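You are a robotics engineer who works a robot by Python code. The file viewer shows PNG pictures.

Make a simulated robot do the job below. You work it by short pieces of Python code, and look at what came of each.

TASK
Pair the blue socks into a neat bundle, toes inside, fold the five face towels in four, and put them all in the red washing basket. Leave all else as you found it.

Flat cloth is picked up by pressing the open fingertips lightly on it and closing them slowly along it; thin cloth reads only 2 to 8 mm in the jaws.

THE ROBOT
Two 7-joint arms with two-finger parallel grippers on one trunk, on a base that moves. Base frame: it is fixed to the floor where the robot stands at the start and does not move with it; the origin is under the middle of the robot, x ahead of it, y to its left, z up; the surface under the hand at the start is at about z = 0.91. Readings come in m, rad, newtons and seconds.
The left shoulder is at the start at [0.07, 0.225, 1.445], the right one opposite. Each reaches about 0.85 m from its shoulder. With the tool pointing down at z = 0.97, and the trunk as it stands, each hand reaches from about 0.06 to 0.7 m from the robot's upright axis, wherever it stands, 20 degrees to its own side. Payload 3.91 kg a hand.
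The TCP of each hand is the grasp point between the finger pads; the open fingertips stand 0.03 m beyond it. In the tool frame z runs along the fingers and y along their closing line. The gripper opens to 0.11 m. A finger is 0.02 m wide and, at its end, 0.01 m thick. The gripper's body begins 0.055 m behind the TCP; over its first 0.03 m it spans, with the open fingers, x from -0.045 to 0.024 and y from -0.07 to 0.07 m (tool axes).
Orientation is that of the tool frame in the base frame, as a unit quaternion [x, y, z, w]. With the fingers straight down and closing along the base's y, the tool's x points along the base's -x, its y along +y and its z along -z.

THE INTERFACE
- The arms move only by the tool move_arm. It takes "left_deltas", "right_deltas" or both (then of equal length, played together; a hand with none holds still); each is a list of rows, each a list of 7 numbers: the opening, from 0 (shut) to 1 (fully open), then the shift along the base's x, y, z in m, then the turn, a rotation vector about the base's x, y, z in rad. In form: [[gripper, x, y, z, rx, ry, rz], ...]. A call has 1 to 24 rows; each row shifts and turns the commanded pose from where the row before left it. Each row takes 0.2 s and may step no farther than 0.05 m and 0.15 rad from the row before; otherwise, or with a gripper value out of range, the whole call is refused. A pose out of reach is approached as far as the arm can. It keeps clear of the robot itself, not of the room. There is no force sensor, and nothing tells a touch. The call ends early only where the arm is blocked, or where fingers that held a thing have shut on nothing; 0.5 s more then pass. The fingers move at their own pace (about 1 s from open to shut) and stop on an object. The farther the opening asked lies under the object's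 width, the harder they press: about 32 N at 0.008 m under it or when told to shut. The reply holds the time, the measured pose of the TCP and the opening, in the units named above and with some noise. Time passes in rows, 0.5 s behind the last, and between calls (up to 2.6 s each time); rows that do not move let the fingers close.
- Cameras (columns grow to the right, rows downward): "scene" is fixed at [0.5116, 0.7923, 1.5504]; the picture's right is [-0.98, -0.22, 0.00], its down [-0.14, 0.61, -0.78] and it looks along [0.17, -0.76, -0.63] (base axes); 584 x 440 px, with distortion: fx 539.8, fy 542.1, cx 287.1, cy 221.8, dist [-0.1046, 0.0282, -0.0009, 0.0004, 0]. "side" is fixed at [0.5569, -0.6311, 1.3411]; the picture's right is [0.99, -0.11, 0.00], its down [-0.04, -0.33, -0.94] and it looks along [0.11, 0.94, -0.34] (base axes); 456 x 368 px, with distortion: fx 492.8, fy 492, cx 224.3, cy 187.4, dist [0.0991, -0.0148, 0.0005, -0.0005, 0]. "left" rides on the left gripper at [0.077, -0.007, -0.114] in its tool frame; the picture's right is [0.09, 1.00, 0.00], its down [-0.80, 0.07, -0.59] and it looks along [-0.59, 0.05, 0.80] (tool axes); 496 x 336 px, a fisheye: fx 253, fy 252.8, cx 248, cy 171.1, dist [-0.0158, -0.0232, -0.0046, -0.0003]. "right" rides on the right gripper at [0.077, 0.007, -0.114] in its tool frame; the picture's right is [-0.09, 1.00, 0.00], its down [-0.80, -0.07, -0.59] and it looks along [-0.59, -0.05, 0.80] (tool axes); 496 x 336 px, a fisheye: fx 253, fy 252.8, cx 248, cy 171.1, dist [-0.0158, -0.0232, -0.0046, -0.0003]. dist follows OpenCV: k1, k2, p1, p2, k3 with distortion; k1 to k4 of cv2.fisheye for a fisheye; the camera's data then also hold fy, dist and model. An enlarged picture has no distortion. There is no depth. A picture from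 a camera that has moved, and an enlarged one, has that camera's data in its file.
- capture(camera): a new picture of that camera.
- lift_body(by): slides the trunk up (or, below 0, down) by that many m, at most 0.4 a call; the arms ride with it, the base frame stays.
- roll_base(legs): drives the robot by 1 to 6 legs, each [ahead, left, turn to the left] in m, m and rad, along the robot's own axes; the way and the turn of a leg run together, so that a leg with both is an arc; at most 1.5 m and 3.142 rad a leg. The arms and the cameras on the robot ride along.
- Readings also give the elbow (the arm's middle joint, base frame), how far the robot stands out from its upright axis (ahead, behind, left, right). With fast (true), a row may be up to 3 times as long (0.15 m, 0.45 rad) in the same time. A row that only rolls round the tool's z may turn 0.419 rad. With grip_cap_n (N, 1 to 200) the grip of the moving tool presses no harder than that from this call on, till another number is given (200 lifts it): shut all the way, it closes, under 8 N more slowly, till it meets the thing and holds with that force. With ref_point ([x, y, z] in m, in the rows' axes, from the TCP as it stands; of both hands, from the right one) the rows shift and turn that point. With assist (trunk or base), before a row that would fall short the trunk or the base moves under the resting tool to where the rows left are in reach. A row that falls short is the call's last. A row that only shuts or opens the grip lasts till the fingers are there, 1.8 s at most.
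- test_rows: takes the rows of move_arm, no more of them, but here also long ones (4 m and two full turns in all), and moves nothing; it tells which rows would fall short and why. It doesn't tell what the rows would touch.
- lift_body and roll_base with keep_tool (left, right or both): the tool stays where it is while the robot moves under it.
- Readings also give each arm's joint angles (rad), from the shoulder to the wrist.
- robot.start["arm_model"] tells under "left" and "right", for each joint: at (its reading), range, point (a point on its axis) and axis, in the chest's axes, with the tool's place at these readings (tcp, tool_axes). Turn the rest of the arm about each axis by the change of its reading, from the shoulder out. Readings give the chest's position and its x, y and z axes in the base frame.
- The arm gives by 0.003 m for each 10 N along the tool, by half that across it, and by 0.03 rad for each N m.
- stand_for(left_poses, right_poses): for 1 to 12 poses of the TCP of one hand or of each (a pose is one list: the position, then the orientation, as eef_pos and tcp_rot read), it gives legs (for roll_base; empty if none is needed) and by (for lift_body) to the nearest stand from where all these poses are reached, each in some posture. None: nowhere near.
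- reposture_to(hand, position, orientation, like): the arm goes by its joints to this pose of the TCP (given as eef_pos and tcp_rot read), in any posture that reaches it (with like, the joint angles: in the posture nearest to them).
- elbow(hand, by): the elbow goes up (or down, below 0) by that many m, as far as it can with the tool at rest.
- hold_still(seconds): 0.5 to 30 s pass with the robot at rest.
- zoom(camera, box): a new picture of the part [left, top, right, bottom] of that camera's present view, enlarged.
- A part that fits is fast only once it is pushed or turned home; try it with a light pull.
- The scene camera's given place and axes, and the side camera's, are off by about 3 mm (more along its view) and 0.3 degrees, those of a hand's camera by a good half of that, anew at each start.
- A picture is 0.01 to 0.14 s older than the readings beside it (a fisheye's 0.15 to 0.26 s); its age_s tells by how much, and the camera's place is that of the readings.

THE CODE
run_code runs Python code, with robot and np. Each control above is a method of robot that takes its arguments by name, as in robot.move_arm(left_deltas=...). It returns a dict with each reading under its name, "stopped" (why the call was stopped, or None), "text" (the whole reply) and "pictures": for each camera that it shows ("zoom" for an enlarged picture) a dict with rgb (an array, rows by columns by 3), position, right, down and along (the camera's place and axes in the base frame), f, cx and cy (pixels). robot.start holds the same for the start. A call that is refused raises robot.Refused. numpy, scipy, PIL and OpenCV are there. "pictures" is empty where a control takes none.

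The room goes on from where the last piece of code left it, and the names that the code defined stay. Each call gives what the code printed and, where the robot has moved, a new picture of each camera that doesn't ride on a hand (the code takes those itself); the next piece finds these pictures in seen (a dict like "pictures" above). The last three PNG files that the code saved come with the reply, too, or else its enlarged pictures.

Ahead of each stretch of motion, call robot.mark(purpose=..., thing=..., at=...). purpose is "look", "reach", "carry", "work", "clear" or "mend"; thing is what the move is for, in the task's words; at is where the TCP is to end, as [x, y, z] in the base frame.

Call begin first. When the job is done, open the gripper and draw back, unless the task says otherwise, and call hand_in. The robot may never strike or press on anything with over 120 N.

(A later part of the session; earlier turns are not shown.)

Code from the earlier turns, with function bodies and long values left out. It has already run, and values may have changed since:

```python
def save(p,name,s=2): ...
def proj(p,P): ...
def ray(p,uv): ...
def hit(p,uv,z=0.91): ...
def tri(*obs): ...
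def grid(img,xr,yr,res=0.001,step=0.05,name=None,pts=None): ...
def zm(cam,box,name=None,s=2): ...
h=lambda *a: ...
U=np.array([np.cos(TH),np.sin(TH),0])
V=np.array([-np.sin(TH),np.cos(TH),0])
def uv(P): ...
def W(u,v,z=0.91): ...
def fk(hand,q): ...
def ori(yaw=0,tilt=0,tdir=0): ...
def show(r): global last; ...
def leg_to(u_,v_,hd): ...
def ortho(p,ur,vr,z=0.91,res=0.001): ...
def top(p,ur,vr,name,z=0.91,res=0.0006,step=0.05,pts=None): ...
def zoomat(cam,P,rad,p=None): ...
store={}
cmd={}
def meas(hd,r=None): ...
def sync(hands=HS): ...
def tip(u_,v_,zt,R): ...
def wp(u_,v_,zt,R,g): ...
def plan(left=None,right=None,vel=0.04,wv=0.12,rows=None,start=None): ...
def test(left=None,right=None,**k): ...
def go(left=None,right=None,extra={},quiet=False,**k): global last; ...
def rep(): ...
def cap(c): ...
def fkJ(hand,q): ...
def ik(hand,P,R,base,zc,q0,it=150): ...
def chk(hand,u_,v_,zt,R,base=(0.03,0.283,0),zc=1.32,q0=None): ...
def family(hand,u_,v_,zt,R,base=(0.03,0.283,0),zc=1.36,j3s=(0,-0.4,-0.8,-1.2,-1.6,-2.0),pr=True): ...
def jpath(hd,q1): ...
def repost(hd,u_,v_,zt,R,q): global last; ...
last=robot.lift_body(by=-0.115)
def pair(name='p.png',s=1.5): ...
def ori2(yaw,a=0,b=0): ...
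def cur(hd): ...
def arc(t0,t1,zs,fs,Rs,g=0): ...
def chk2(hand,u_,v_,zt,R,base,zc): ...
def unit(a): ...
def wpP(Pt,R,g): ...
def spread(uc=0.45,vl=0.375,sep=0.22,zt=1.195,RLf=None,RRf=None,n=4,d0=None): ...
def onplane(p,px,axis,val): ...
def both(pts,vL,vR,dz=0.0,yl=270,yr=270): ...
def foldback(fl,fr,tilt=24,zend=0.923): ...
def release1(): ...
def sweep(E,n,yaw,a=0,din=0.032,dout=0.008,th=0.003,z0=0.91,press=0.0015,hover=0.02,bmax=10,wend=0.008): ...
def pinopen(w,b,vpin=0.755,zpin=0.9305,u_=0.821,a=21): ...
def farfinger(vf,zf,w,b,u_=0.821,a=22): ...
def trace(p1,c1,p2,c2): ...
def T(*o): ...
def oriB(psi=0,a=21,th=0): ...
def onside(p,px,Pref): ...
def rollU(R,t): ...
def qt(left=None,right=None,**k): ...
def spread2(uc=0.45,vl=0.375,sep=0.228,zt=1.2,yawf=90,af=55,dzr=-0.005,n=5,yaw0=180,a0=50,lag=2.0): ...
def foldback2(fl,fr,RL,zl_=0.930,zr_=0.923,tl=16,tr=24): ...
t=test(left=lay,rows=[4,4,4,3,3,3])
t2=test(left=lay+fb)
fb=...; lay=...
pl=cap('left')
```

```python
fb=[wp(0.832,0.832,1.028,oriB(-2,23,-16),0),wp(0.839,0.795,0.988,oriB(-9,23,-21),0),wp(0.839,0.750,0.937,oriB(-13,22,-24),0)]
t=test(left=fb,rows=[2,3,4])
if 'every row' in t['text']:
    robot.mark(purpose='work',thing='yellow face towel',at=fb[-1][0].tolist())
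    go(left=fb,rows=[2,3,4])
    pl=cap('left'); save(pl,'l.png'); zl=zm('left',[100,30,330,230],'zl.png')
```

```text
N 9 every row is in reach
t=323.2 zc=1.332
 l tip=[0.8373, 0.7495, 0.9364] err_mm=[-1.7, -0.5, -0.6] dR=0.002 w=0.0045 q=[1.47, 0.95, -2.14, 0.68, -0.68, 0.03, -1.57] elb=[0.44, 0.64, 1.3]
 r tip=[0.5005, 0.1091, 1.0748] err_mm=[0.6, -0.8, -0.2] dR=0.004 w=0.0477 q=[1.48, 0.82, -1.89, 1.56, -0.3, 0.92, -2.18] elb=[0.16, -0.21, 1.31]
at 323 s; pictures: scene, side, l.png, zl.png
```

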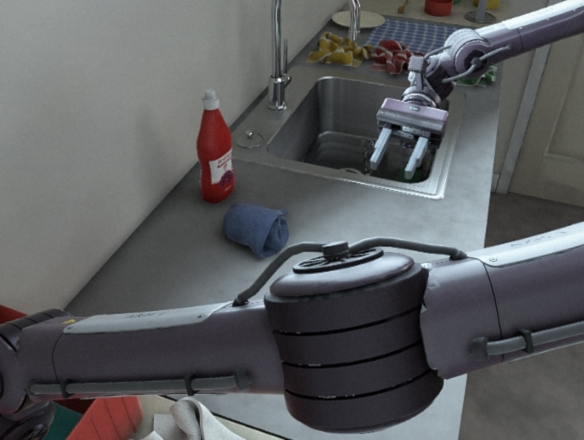

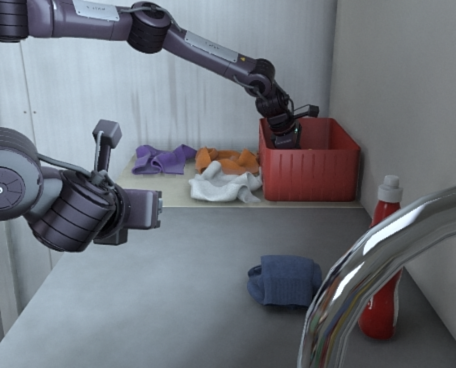

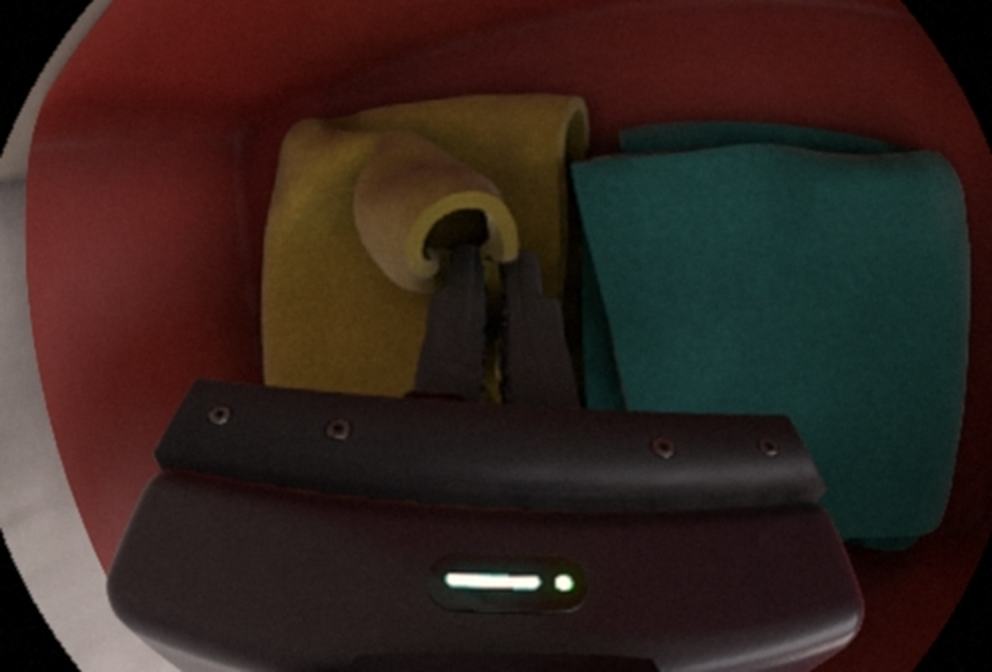

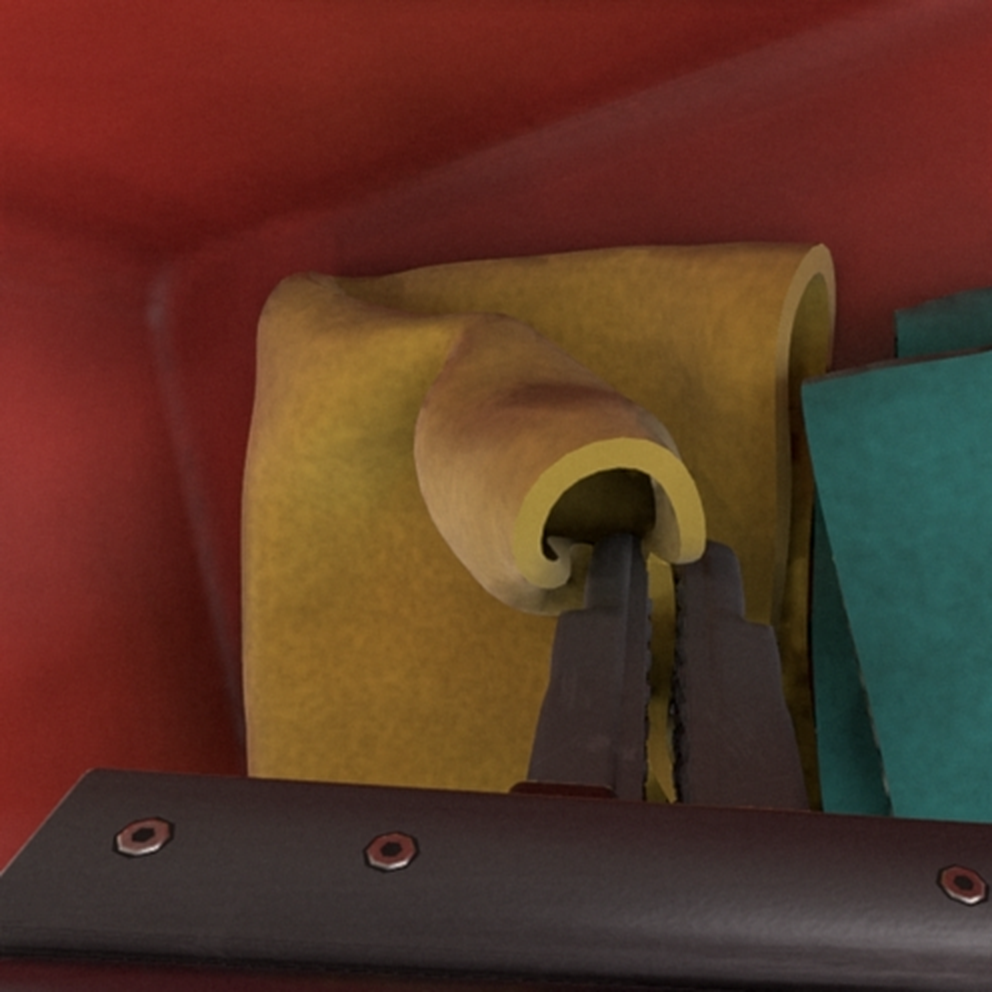

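```python
for q,z in (((822,246),0.921),((782,400),0.926),((772,620),0.919),((260,320),0.93),((243,520),0.928),((246,770),0.928),((300,275),0.934),((450,318),0.936)):
    print(q,uv(hit(zl,h(*q),z)))
```

```text
(822, 246) [0.8922 0.7166 0.921 ]
(782, 400) [0.8663 0.7256 0.926 ]
(772, 620) [0.825 0.734 0.919]
(260, 320) [0.905  0.8426 0.93  ]
(243, 520) [0.8627 0.8625 0.928 ]
(246, 770) [0.7989 0.8799 0.928 ]
(300, 275) [0.9096 0.8252 0.934 ]
(450, 318) [0.8924 0.7881 0.936 ]
at 323 s; pictures: none, as the robot has not moved
```

```python
Re=cmd['left'][1]
rl=[wp(0.838,0.746,0.943,Re,0.036),wp(0.831,0.735,0.972,oriB(-12,22,-22),0.05),wp(0.812,0.72,1.04,oriB(-6,21,-12),0.055),wp(0.785,0.71,1.10,oriB(0,20,-4),0.05)]
t=test(left=rl,rows=[3,2,2,2])
if 'every row' in t['text']:
    robot.mark(purpose='clear',thing='yellow face towel',at=rl[-1][0].tolist())
    go(left=rl,rows=[3,2,2,2])
    pl=cap('left'); save(pl,'l.png'); zl=zm('left',[110,10,310,210],'zl.png'); top(pl,(0.70,0.95),(0.54,0.92),'t.png',z=0.928,res=0.0004)
```

```text
N 9 every row is in reach
t=326.9 zc=1.332
 l tip=[0.7841, 0.7091, 1.0993] err_mm=[-0.9, -0.8, -0.7] dR=0.006 w=0.0498 q=[1.92, 1.19, -1.96, 0.97, -1.25, 0.04, -1.45] elb=[0.39, 0.7, 1.37]
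 r tip=[0.5005, 0.1092, 1.0749] err_mm=[0.6, -0.7, -0.1] dR=0.004 w=0.0477 q=[1.48, 0.82, -1.89, 1.56, -0.3, 0.92, -2.18] elb=[0.16, -0.21, 1.31]
at 327 s; pictures: scene, side, l.png, zl.png, t.png
```

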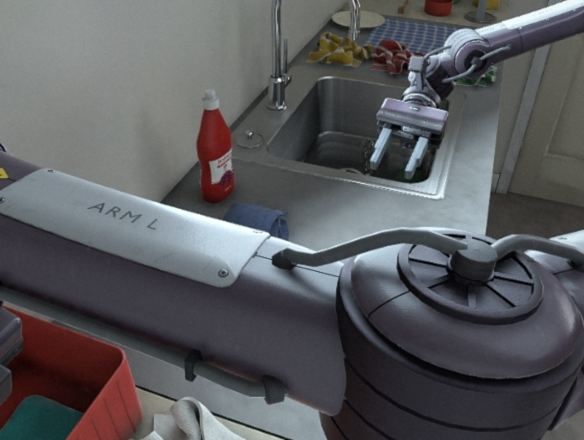

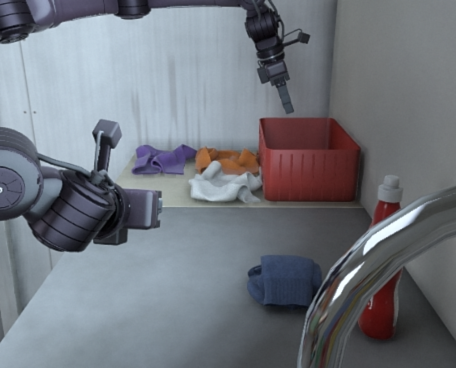

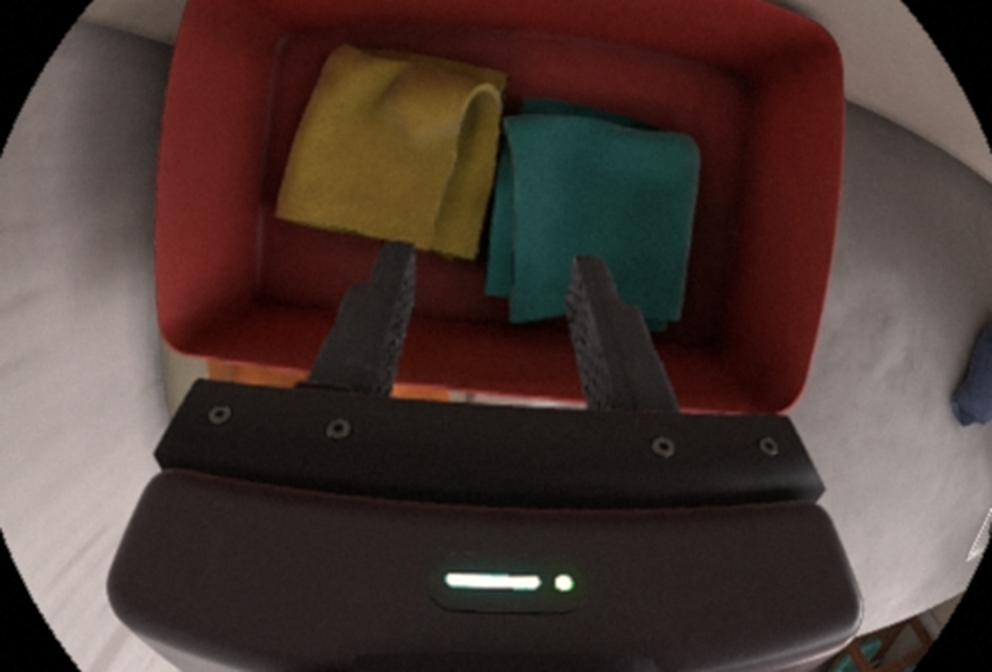

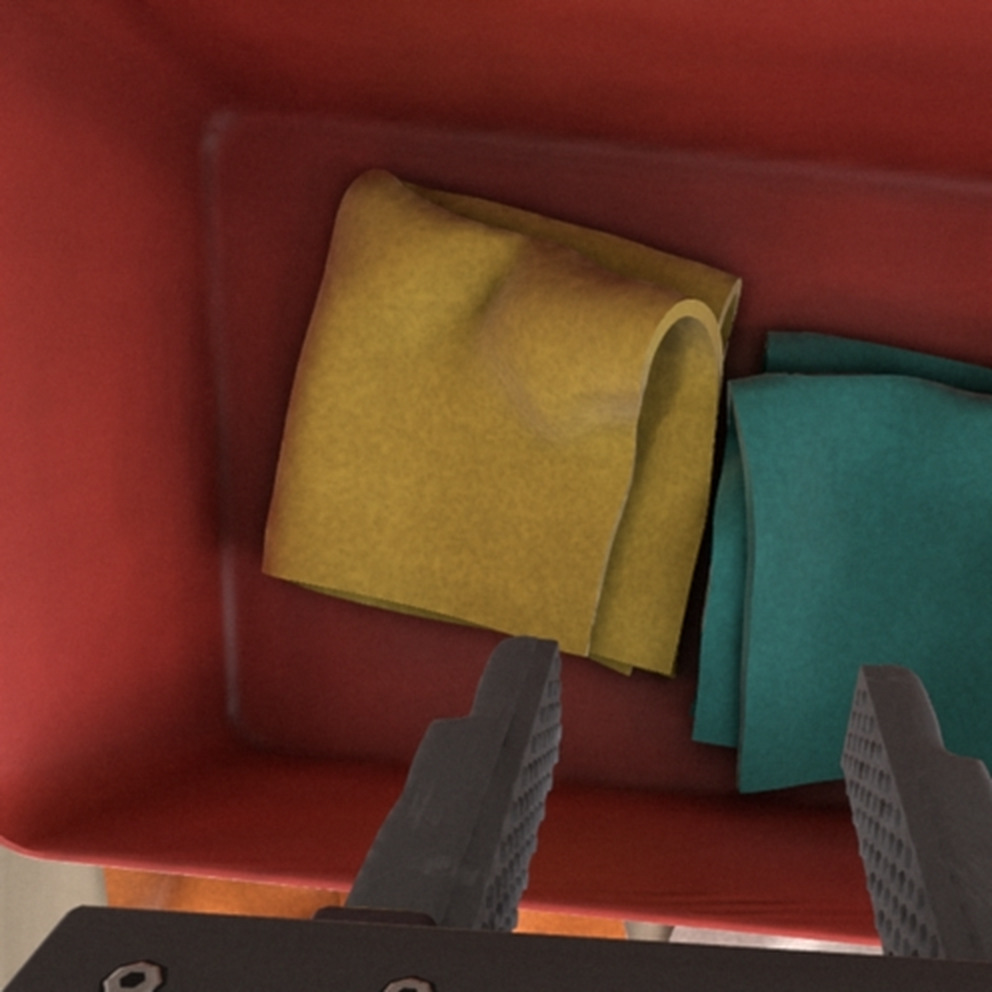

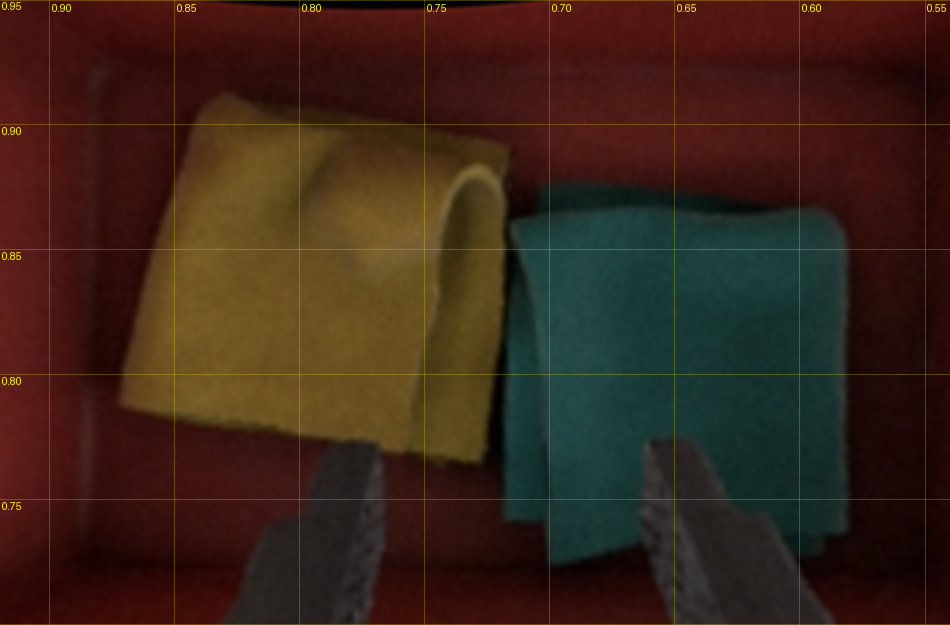

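```python
for k,v_ in store.items():
    try: print(k,np.round(uv(v_['position']),3),v_['rgb'].shape,round(v_['f']))
    except Exception as e: print(k,type(v_))
zd=zm('side',[120,130,280,215],'zd.png')
```

```text
teal [0.369 0.639 1.275] (496, 496, 3) 457
purple [0.369 0.639 1.275] (496, 496, 3) 389
white [0.369 0.639 1.275] (496, 496, 3) 818
orange [0.369 0.639 1.275] (496, 496, 3) 811
L1 [0.369 0.639 1.275] (336, 496, 3) 253
yel <class 'tuple'>
at 327 s; pictures: zd.png
```

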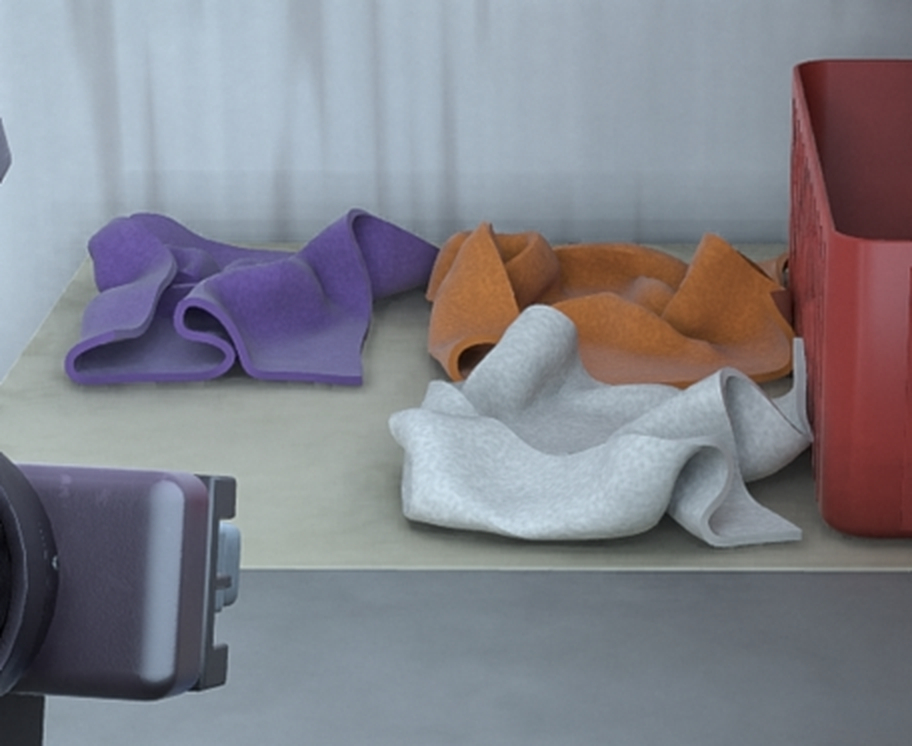

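```python
top(store['white'],(0.48,0.76),(0.48,0.78),'t.png',z=0.915,res=0.0003)
top(store['orange'],(0.48,0.76),(0.70,1.0),'t2.png',z=0.915,res=0.0003)
top(store['purple'],(0.32,0.60),(0.70,1.0),'t3.png',z=0.915,res=0.0003)
```

```text
at 327 s; pictures: t.png, t2.png, t3.png
```

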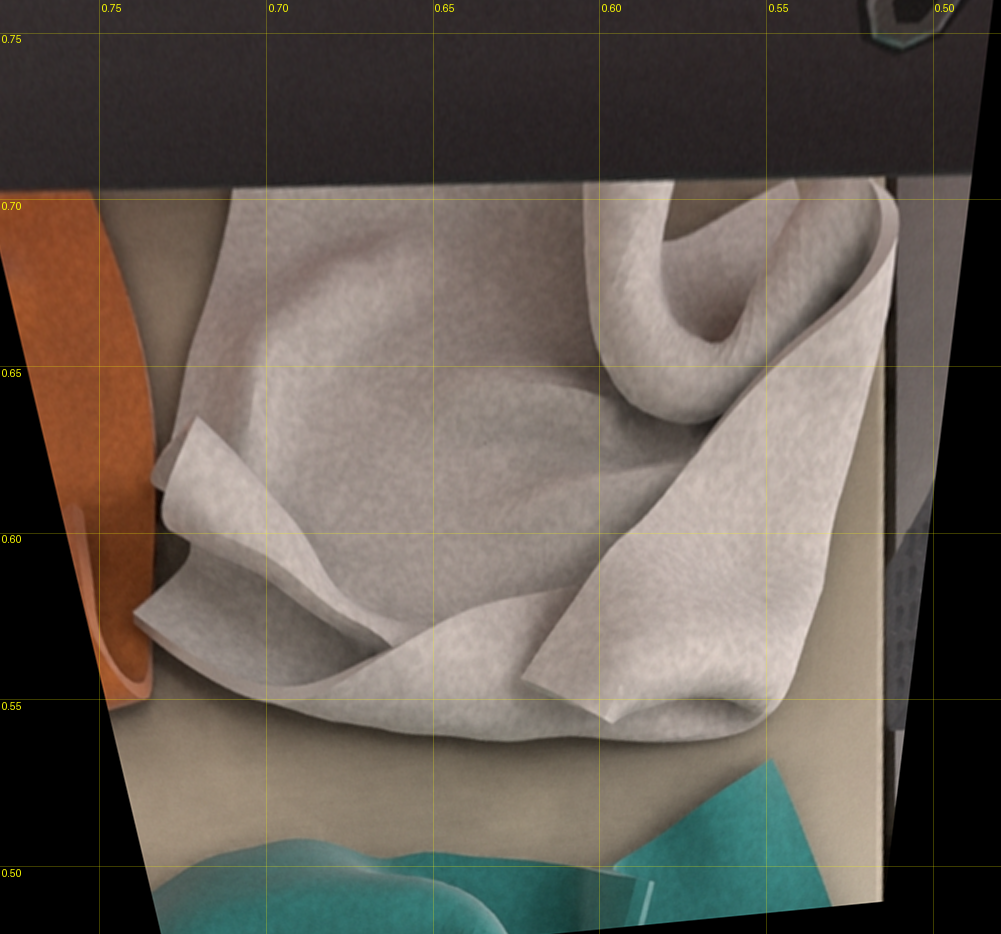

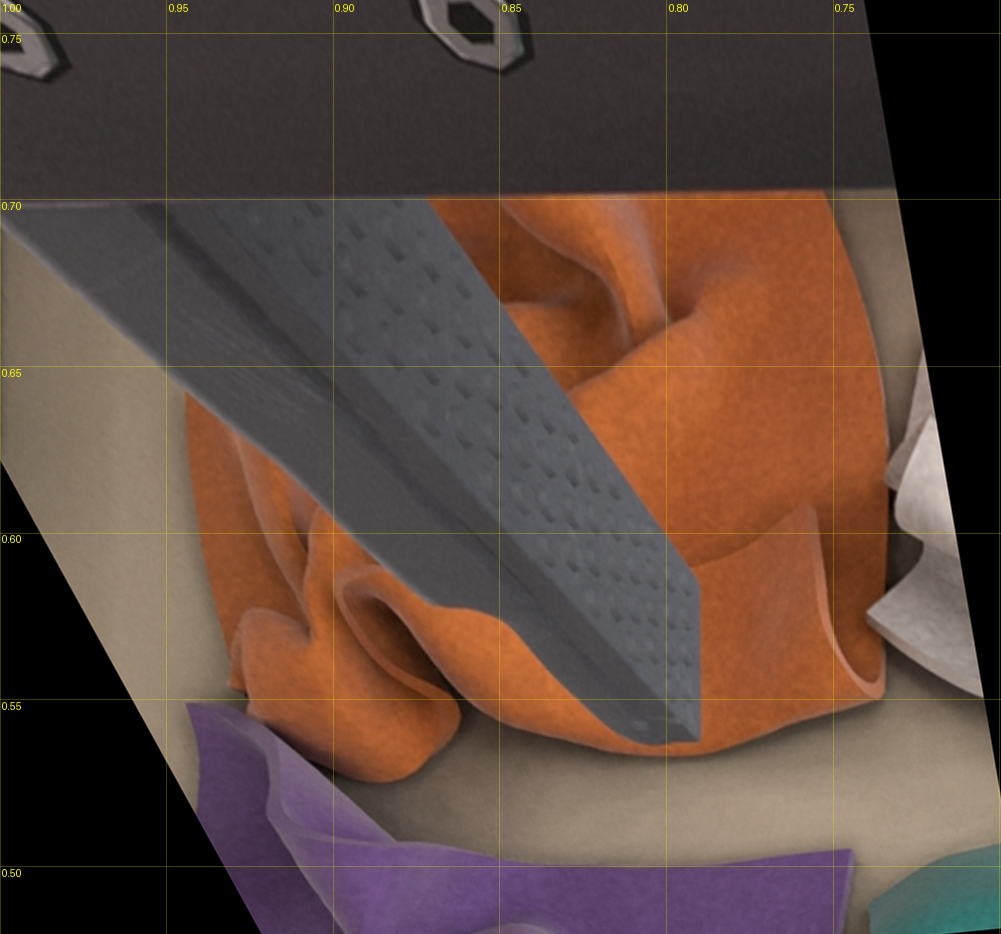

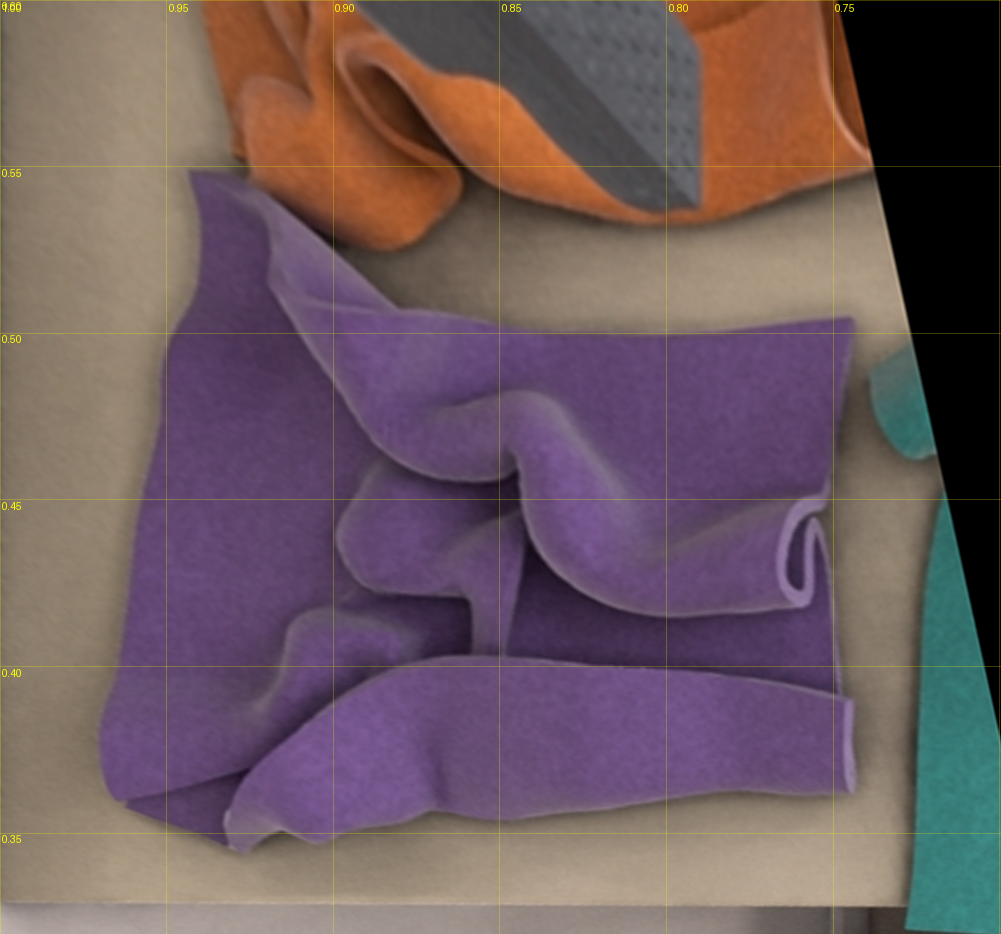

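```python
ap=[wp(0.725,0.61,1.08,ori2(192,20,-3),0.042),wp(0.686,0.548,1.02,ori2(204,19,-3),0.04),wp(0.685,0.546,0.975,ori2(206,18,-3),0.038)]
t=test(left=ap,rows=[3,3,2])
if 'every row' in t['text']:
    robot.mark(purpose='reach',thing='white face towel',at=wp(0.68,0.56,0.912,ori2(206,18,0),0)[0].tolist())
    go(left=ap,rows=[3,3,2])
    pl=cap('left'); save(pl,'l.png'); zl=zm('left',[170,60,330,220],'zl.png'); zd=zm('side',[180,140,280,215],'zd.png')
```

```text
N 8 every row is in reach
t=329.8 zc=1.331
 l tip=[0.6839, 0.5454, 0.9746] err_mm=[-1.1, -0.5, -0.4] dR=0.003 w=0.0381 q=[1.71, 1.13, -1.99, 1.58, -1.22, -0.26, -0.32] elb=[0.41, 0.68, 1.34]
 r tip=[0.5004, 0.1089, 1.0748] err_mm=[0.6, -1.1, -0.2] dR=0.004 w=0.0477 q=[1.49, 0.82, -1.89, 1.56, -0.3, 0.92, -2.18] elb=[0.16, -0.21, 1.31]
at 330 s; pictures: scene, side, l.png, zl.png, zd.png
```

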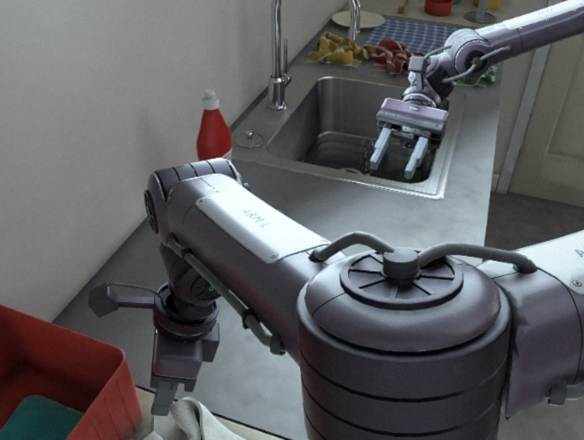

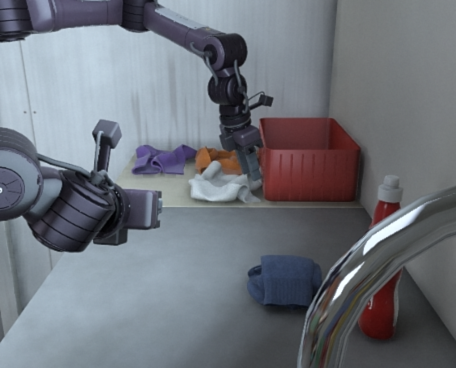

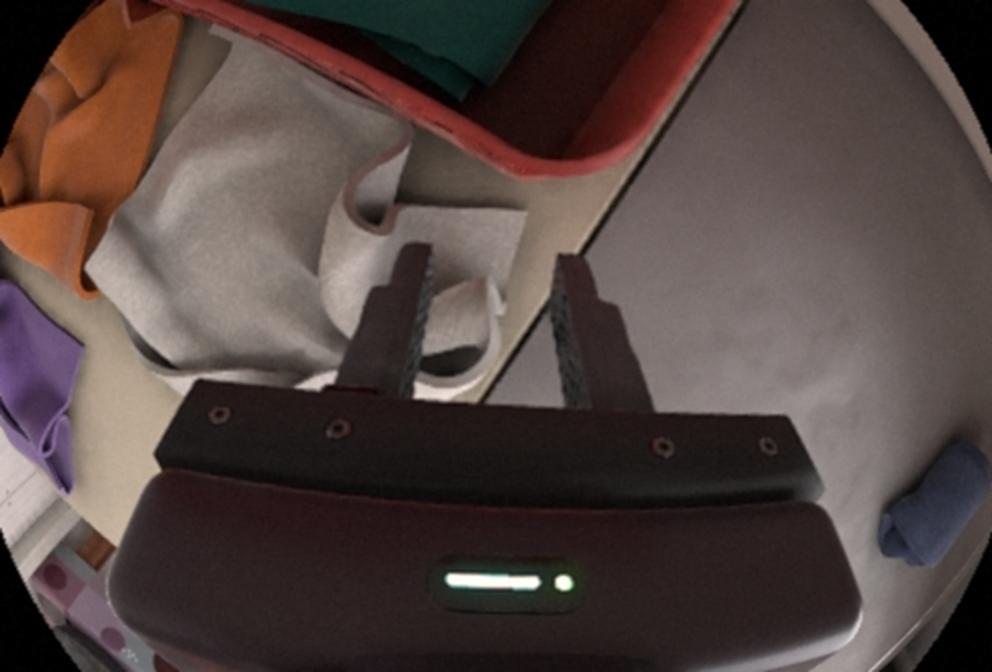

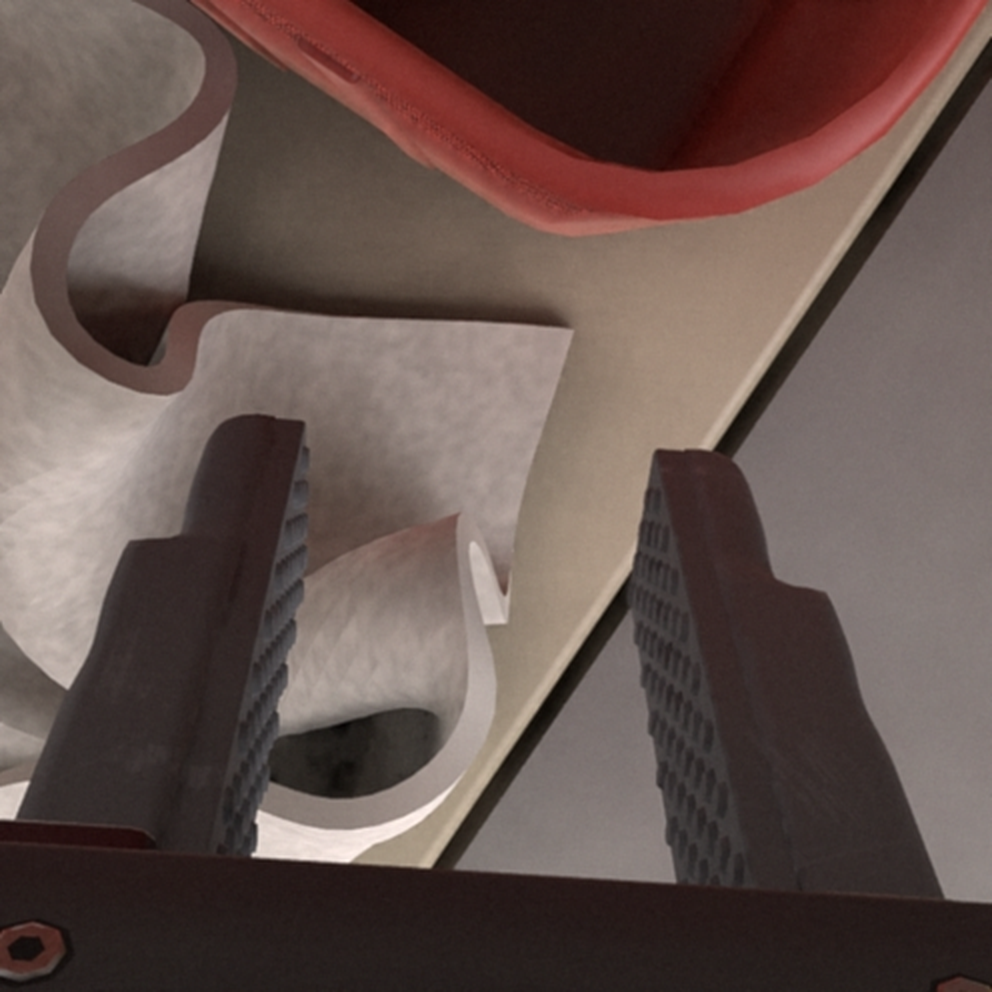

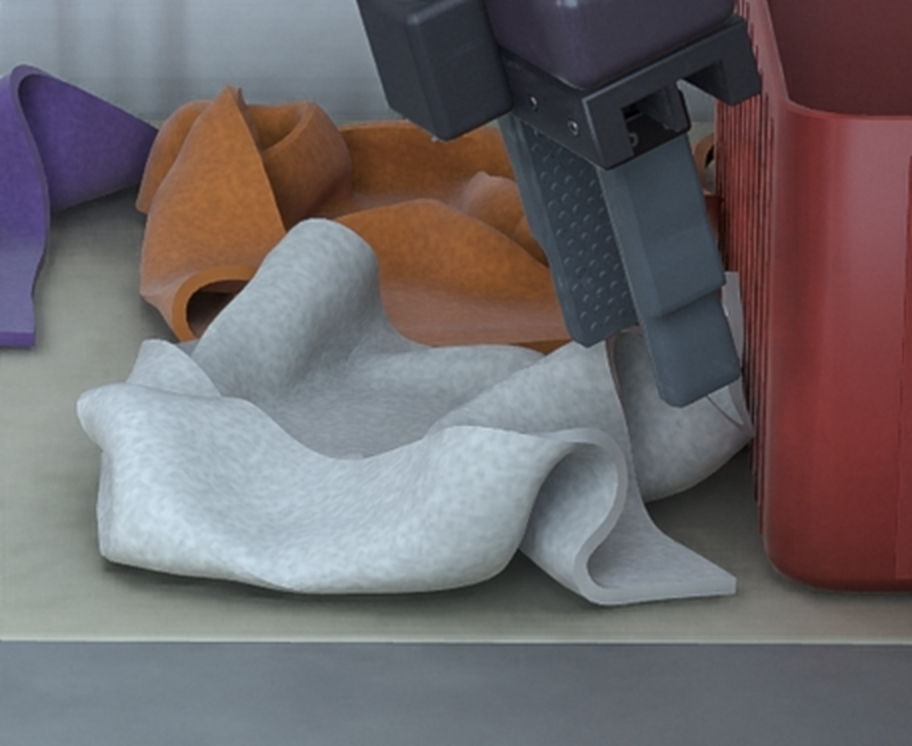

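```python
c0=uv(hit(zl,h(572,330),0.914)); c1=uv(hit(zl,h(508,590),0.914)); c2=uv(hit(zl,h(240,310),0.914))
print(c0,c1,c2,np.linalg.norm(c1-c0),np.linalg.norm(c2-c0),unit(c1-c0),unit(c2-c0))
T((zl,h(572,330)),(zd,h(736,578)))
print('loop'); Lp=T((zl,h(462,515)),(zd,h(627,480)))
T((zl,h(490,700)),(zd,h(580,433)))
print('S top'); T((zl,h(40,270)),(zd,h(605,342)))
```

```text
[0.7031 0.5418 0.914 ] [0.6632 0.5284 0.914 ] [0.6788 0.5866 0.914 ] 0.04209895809118893 0.05100132294335873 [-0.9482 -0.3177  0.    ] [-0.4756  0.8797  0.    ]
[0.7055 0.5418 0.9167] [2.4 2.4]
loop
[0.677  0.5431 0.9436] [2. 2.]
[0.6629 0.5286 0.9622] [3.3 3.3]
S top
[0.6759 0.6033 0.9611] [0.9 0.9]
at 330 s; pictures: none, as the robot has not moved
```

```python
a0=12; E=c0[:2]+0.0105*np.array([-0.948,-0.318])
ws=sweep(E,(-0.39,0.92),203,a=a0,din=0.030)
ws[0]=(ws[0][0]+0.004*(0.92*U+0.39*V),ws[0][1],ws[0][2])
assert 'every row' in qt(left=ws)
go(left=ws+[ws[-1]],rows=[2,2,3,4,1])
w=last['left_gripper_width']; assert 0.003<w<0.0095,w
c=cur('left')
up=[wp(c[0]-0.012,c[1]-0.004,0.985,ori2(201,17,0),0),wp(0.635,0.51,1.11,ori2(194,30,0),0),wp(0.595,0.44,1.24,ori2(186,44,0),0),wp(0.575,0.39,1.31,ori2(180,52,0),0)]
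t=test(left=up,rows=[3,4,4,4])
if 'every row' in t['text']:
    robot.mark(purpose='work',thing='white face towel',at=up[-1][0].tolist())
    go(left=up,rows=[3,4,4,4])
    pl,pr=pair('p.png')
```

```text
t=332.3 zc=1.331
 l tip=[0.6828, 0.5591, 0.9143] err_mm=[-0.2, -3.2, 2.0] dR=0.008 w=0.0063 q=[1.6, 0.98, -2.06, 1.35, -1.17, -0.14, -0.42] elb=[0.44, 0.65, 1.33]
 r tip=[0.4998, 0.1083, 1.0748] err_mm=[-0.1, -1.7, -0.2] dR=0.004 w=0.0477 q=[1.49, 0.82, -1.89, 1.56, -0.3, 0.92, -2.18] elb=[0.16, -0.21, 1.31]
N 15 every row is in reach
t=335.8 zc=1.331
 l tip=[0.5741, 0.3881, 1.3096] err_mm=[-0.9, -1.7, -0.5] dR=0.008 w=0.0060 q=[2.87, 0.9, -2.18, 2.42, -1.46, -0.07, 0.09] elb=[0.32, 0.68, 1.52]
 r tip=[0.5002, 0.1081, 1.0747] err_mm=[0.4, -1.9, -0.3] dR=0.004 w=0.0477 q=[1.49, 0.82, -1.89, 1.55, -0.3, 0.92, -2.17] elb=[0.16, -0.21, 1.31]
at 336 s; pictures: scene, side, p.png
```

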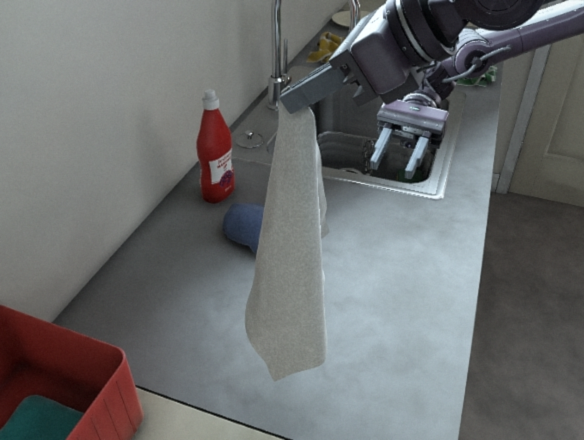

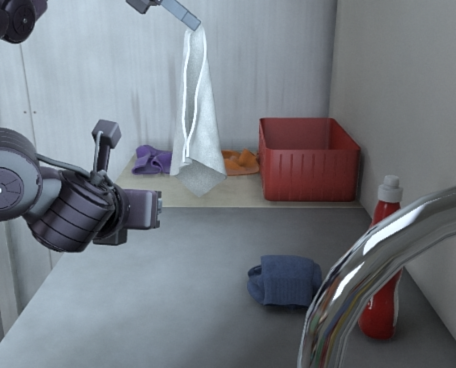

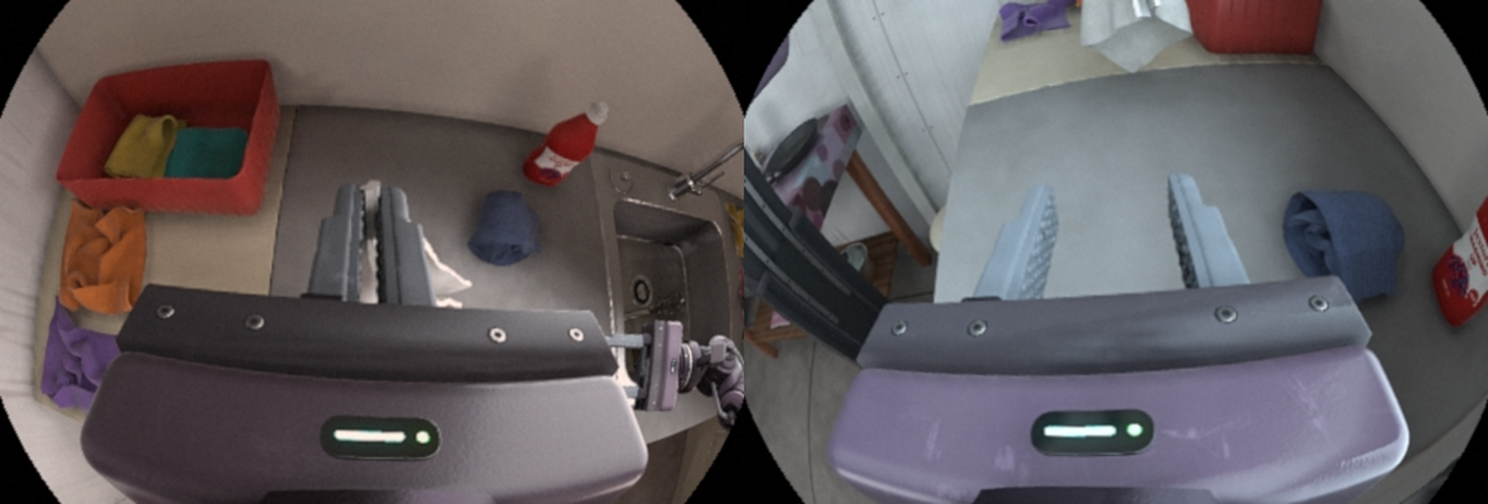

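```python
zs=zm('scene',[190,60,410,390],'zs.png'); zd=zm('side',[110,0,290,225],'zd.png'); zl=zm('left',[200,90,350,230],'zl.png'); zr=zm('right',[190,0,330,100])
```

```text
at 340 s; pictures: zs.png, zd.png, zl.png
```

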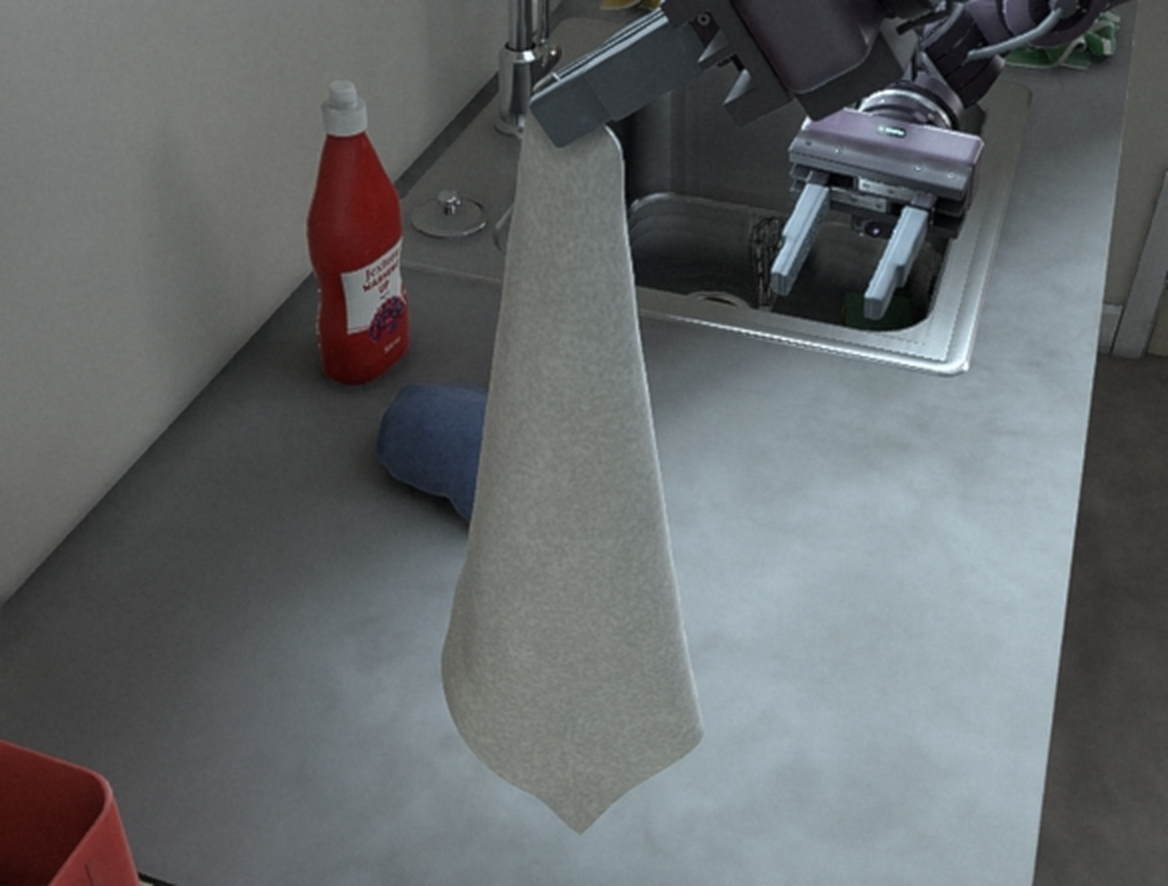

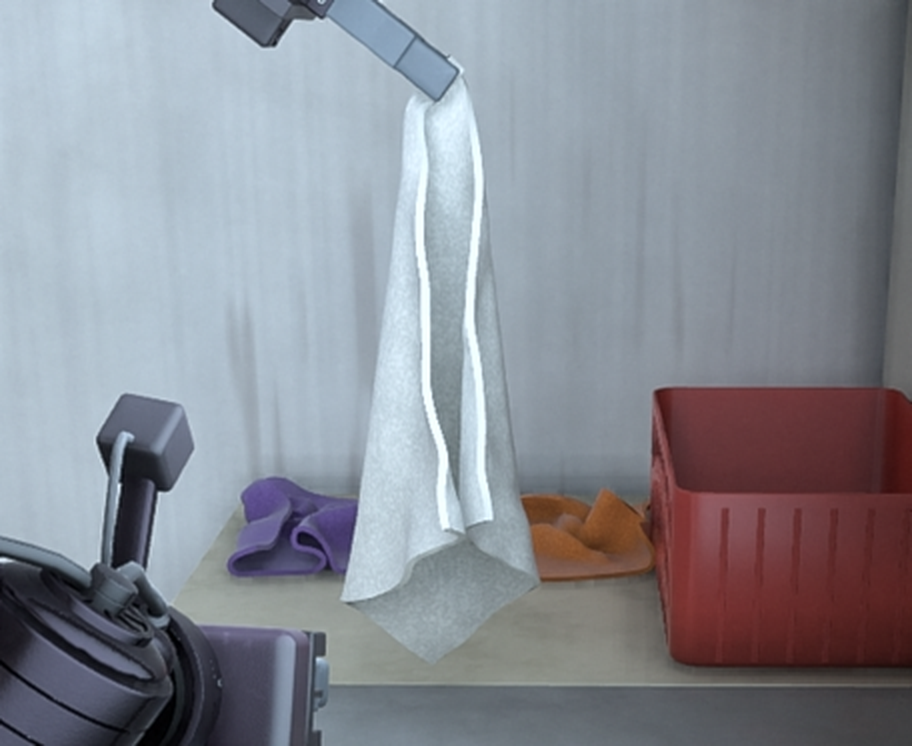

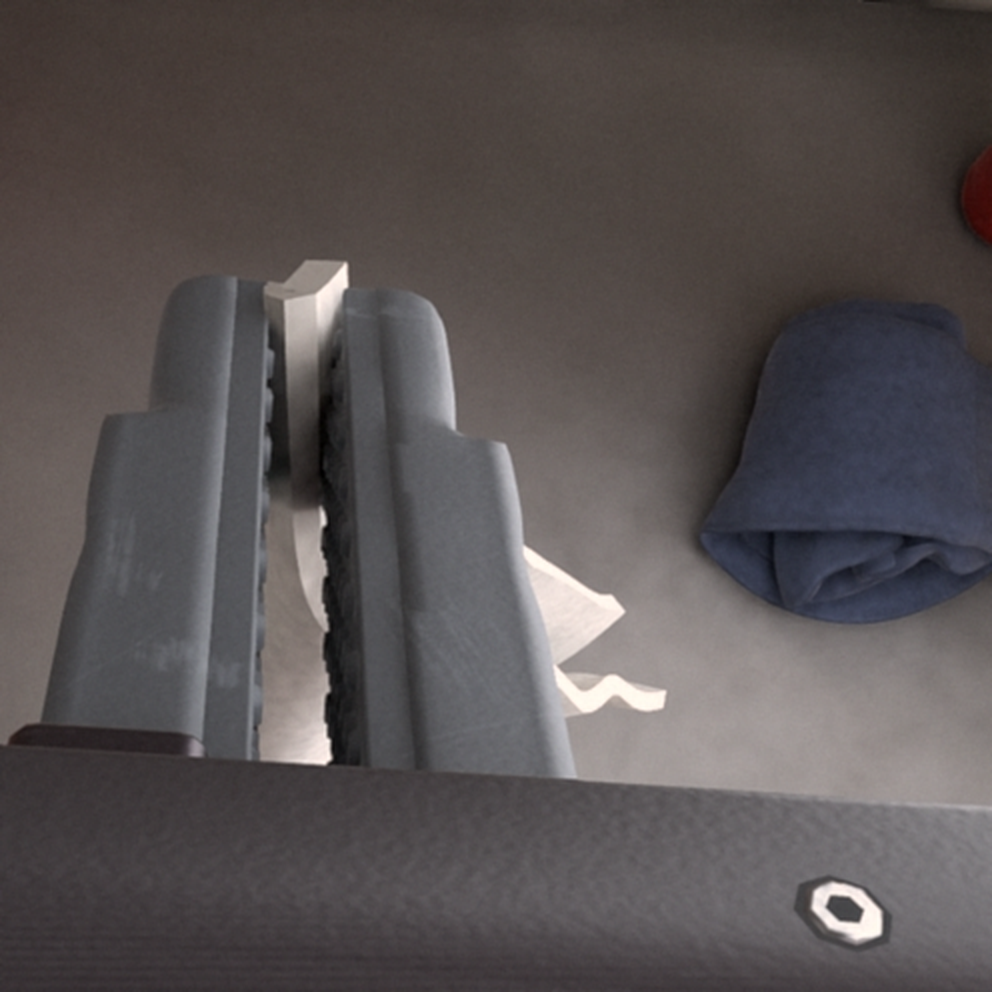

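```python
print('E1'); C1=T((zd,h(447,529)),(zl,h(665,700)))
print('E2'); C2=T((zd,h(487,520)),(zl,h(620,605)))
print('low'); T((zd,h(432,662)),(zs,h(580,833)),)
print(onplane(zd,h(463,532),V,C1[1]+0.035),onplane(zd,h(466,527),V,C2[1]+0.03))
save(zr,'zr.png')
```

```text
E1
[0.58   0.2834 1.0922] [4.5 4.5]
E2
[0.6018 0.2952 1.0944] [5.5 5.5]
low
[0.5477 0.4422 0.9528] [6.3 6.3]
[0.5821 0.3184 1.0792] [0.5835 0.3252 1.0801]
at 340 s; pictures: zr.png
```

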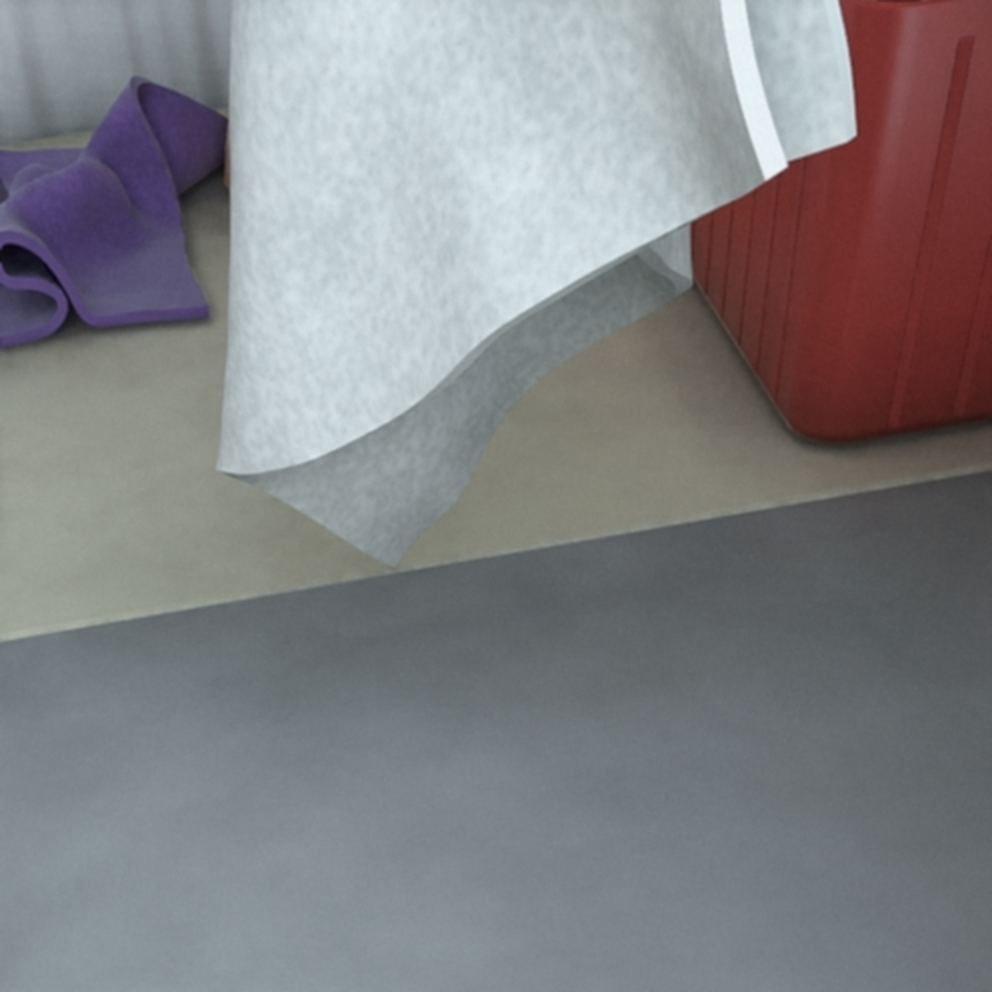

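```python
Rp=ori2(268,70,0)
so=[wp(0.572,0.240,1.125,Rp,0.030)]
t=test(right=so,rows=[6])
if 'every row' in t['text']:
    robot.mark(purpose='reach',thing='white face towel',at=wp(0.576,0.305,1.10,Rp,0)[0].tolist())
    go(right=so,rows=[6])
    zr=zm('right',[170,60,330,220],'zr.png'); zl=zm('left',[230,130,340,230],'zl.png')
```

```text
N 6 every row is in reach
t=344.2 zc=1.331
 l tip=[0.5746, 0.3891, 1.3099] err_mm=[-0.4, -0.7, -0.1] dR=0.008 w=0.0060 q=[2.87, 0.9, -2.18, 2.41, -1.47, -0.06, 0.08] elb=[0.32, 0.68, 1.52]
 r tip=[0.5722, 0.2389, 1.1249] err_mm=[0.3, -1.0, 0.0] dR=0.006 w=0.0300 q=[1.52, 0.41, -1.78, 1.31, -0.33, 0.89, -2.03] elb=[0.26, -0.13, 1.31]
at 345 s; pictures: scene, side, zr.png, zl.png
```

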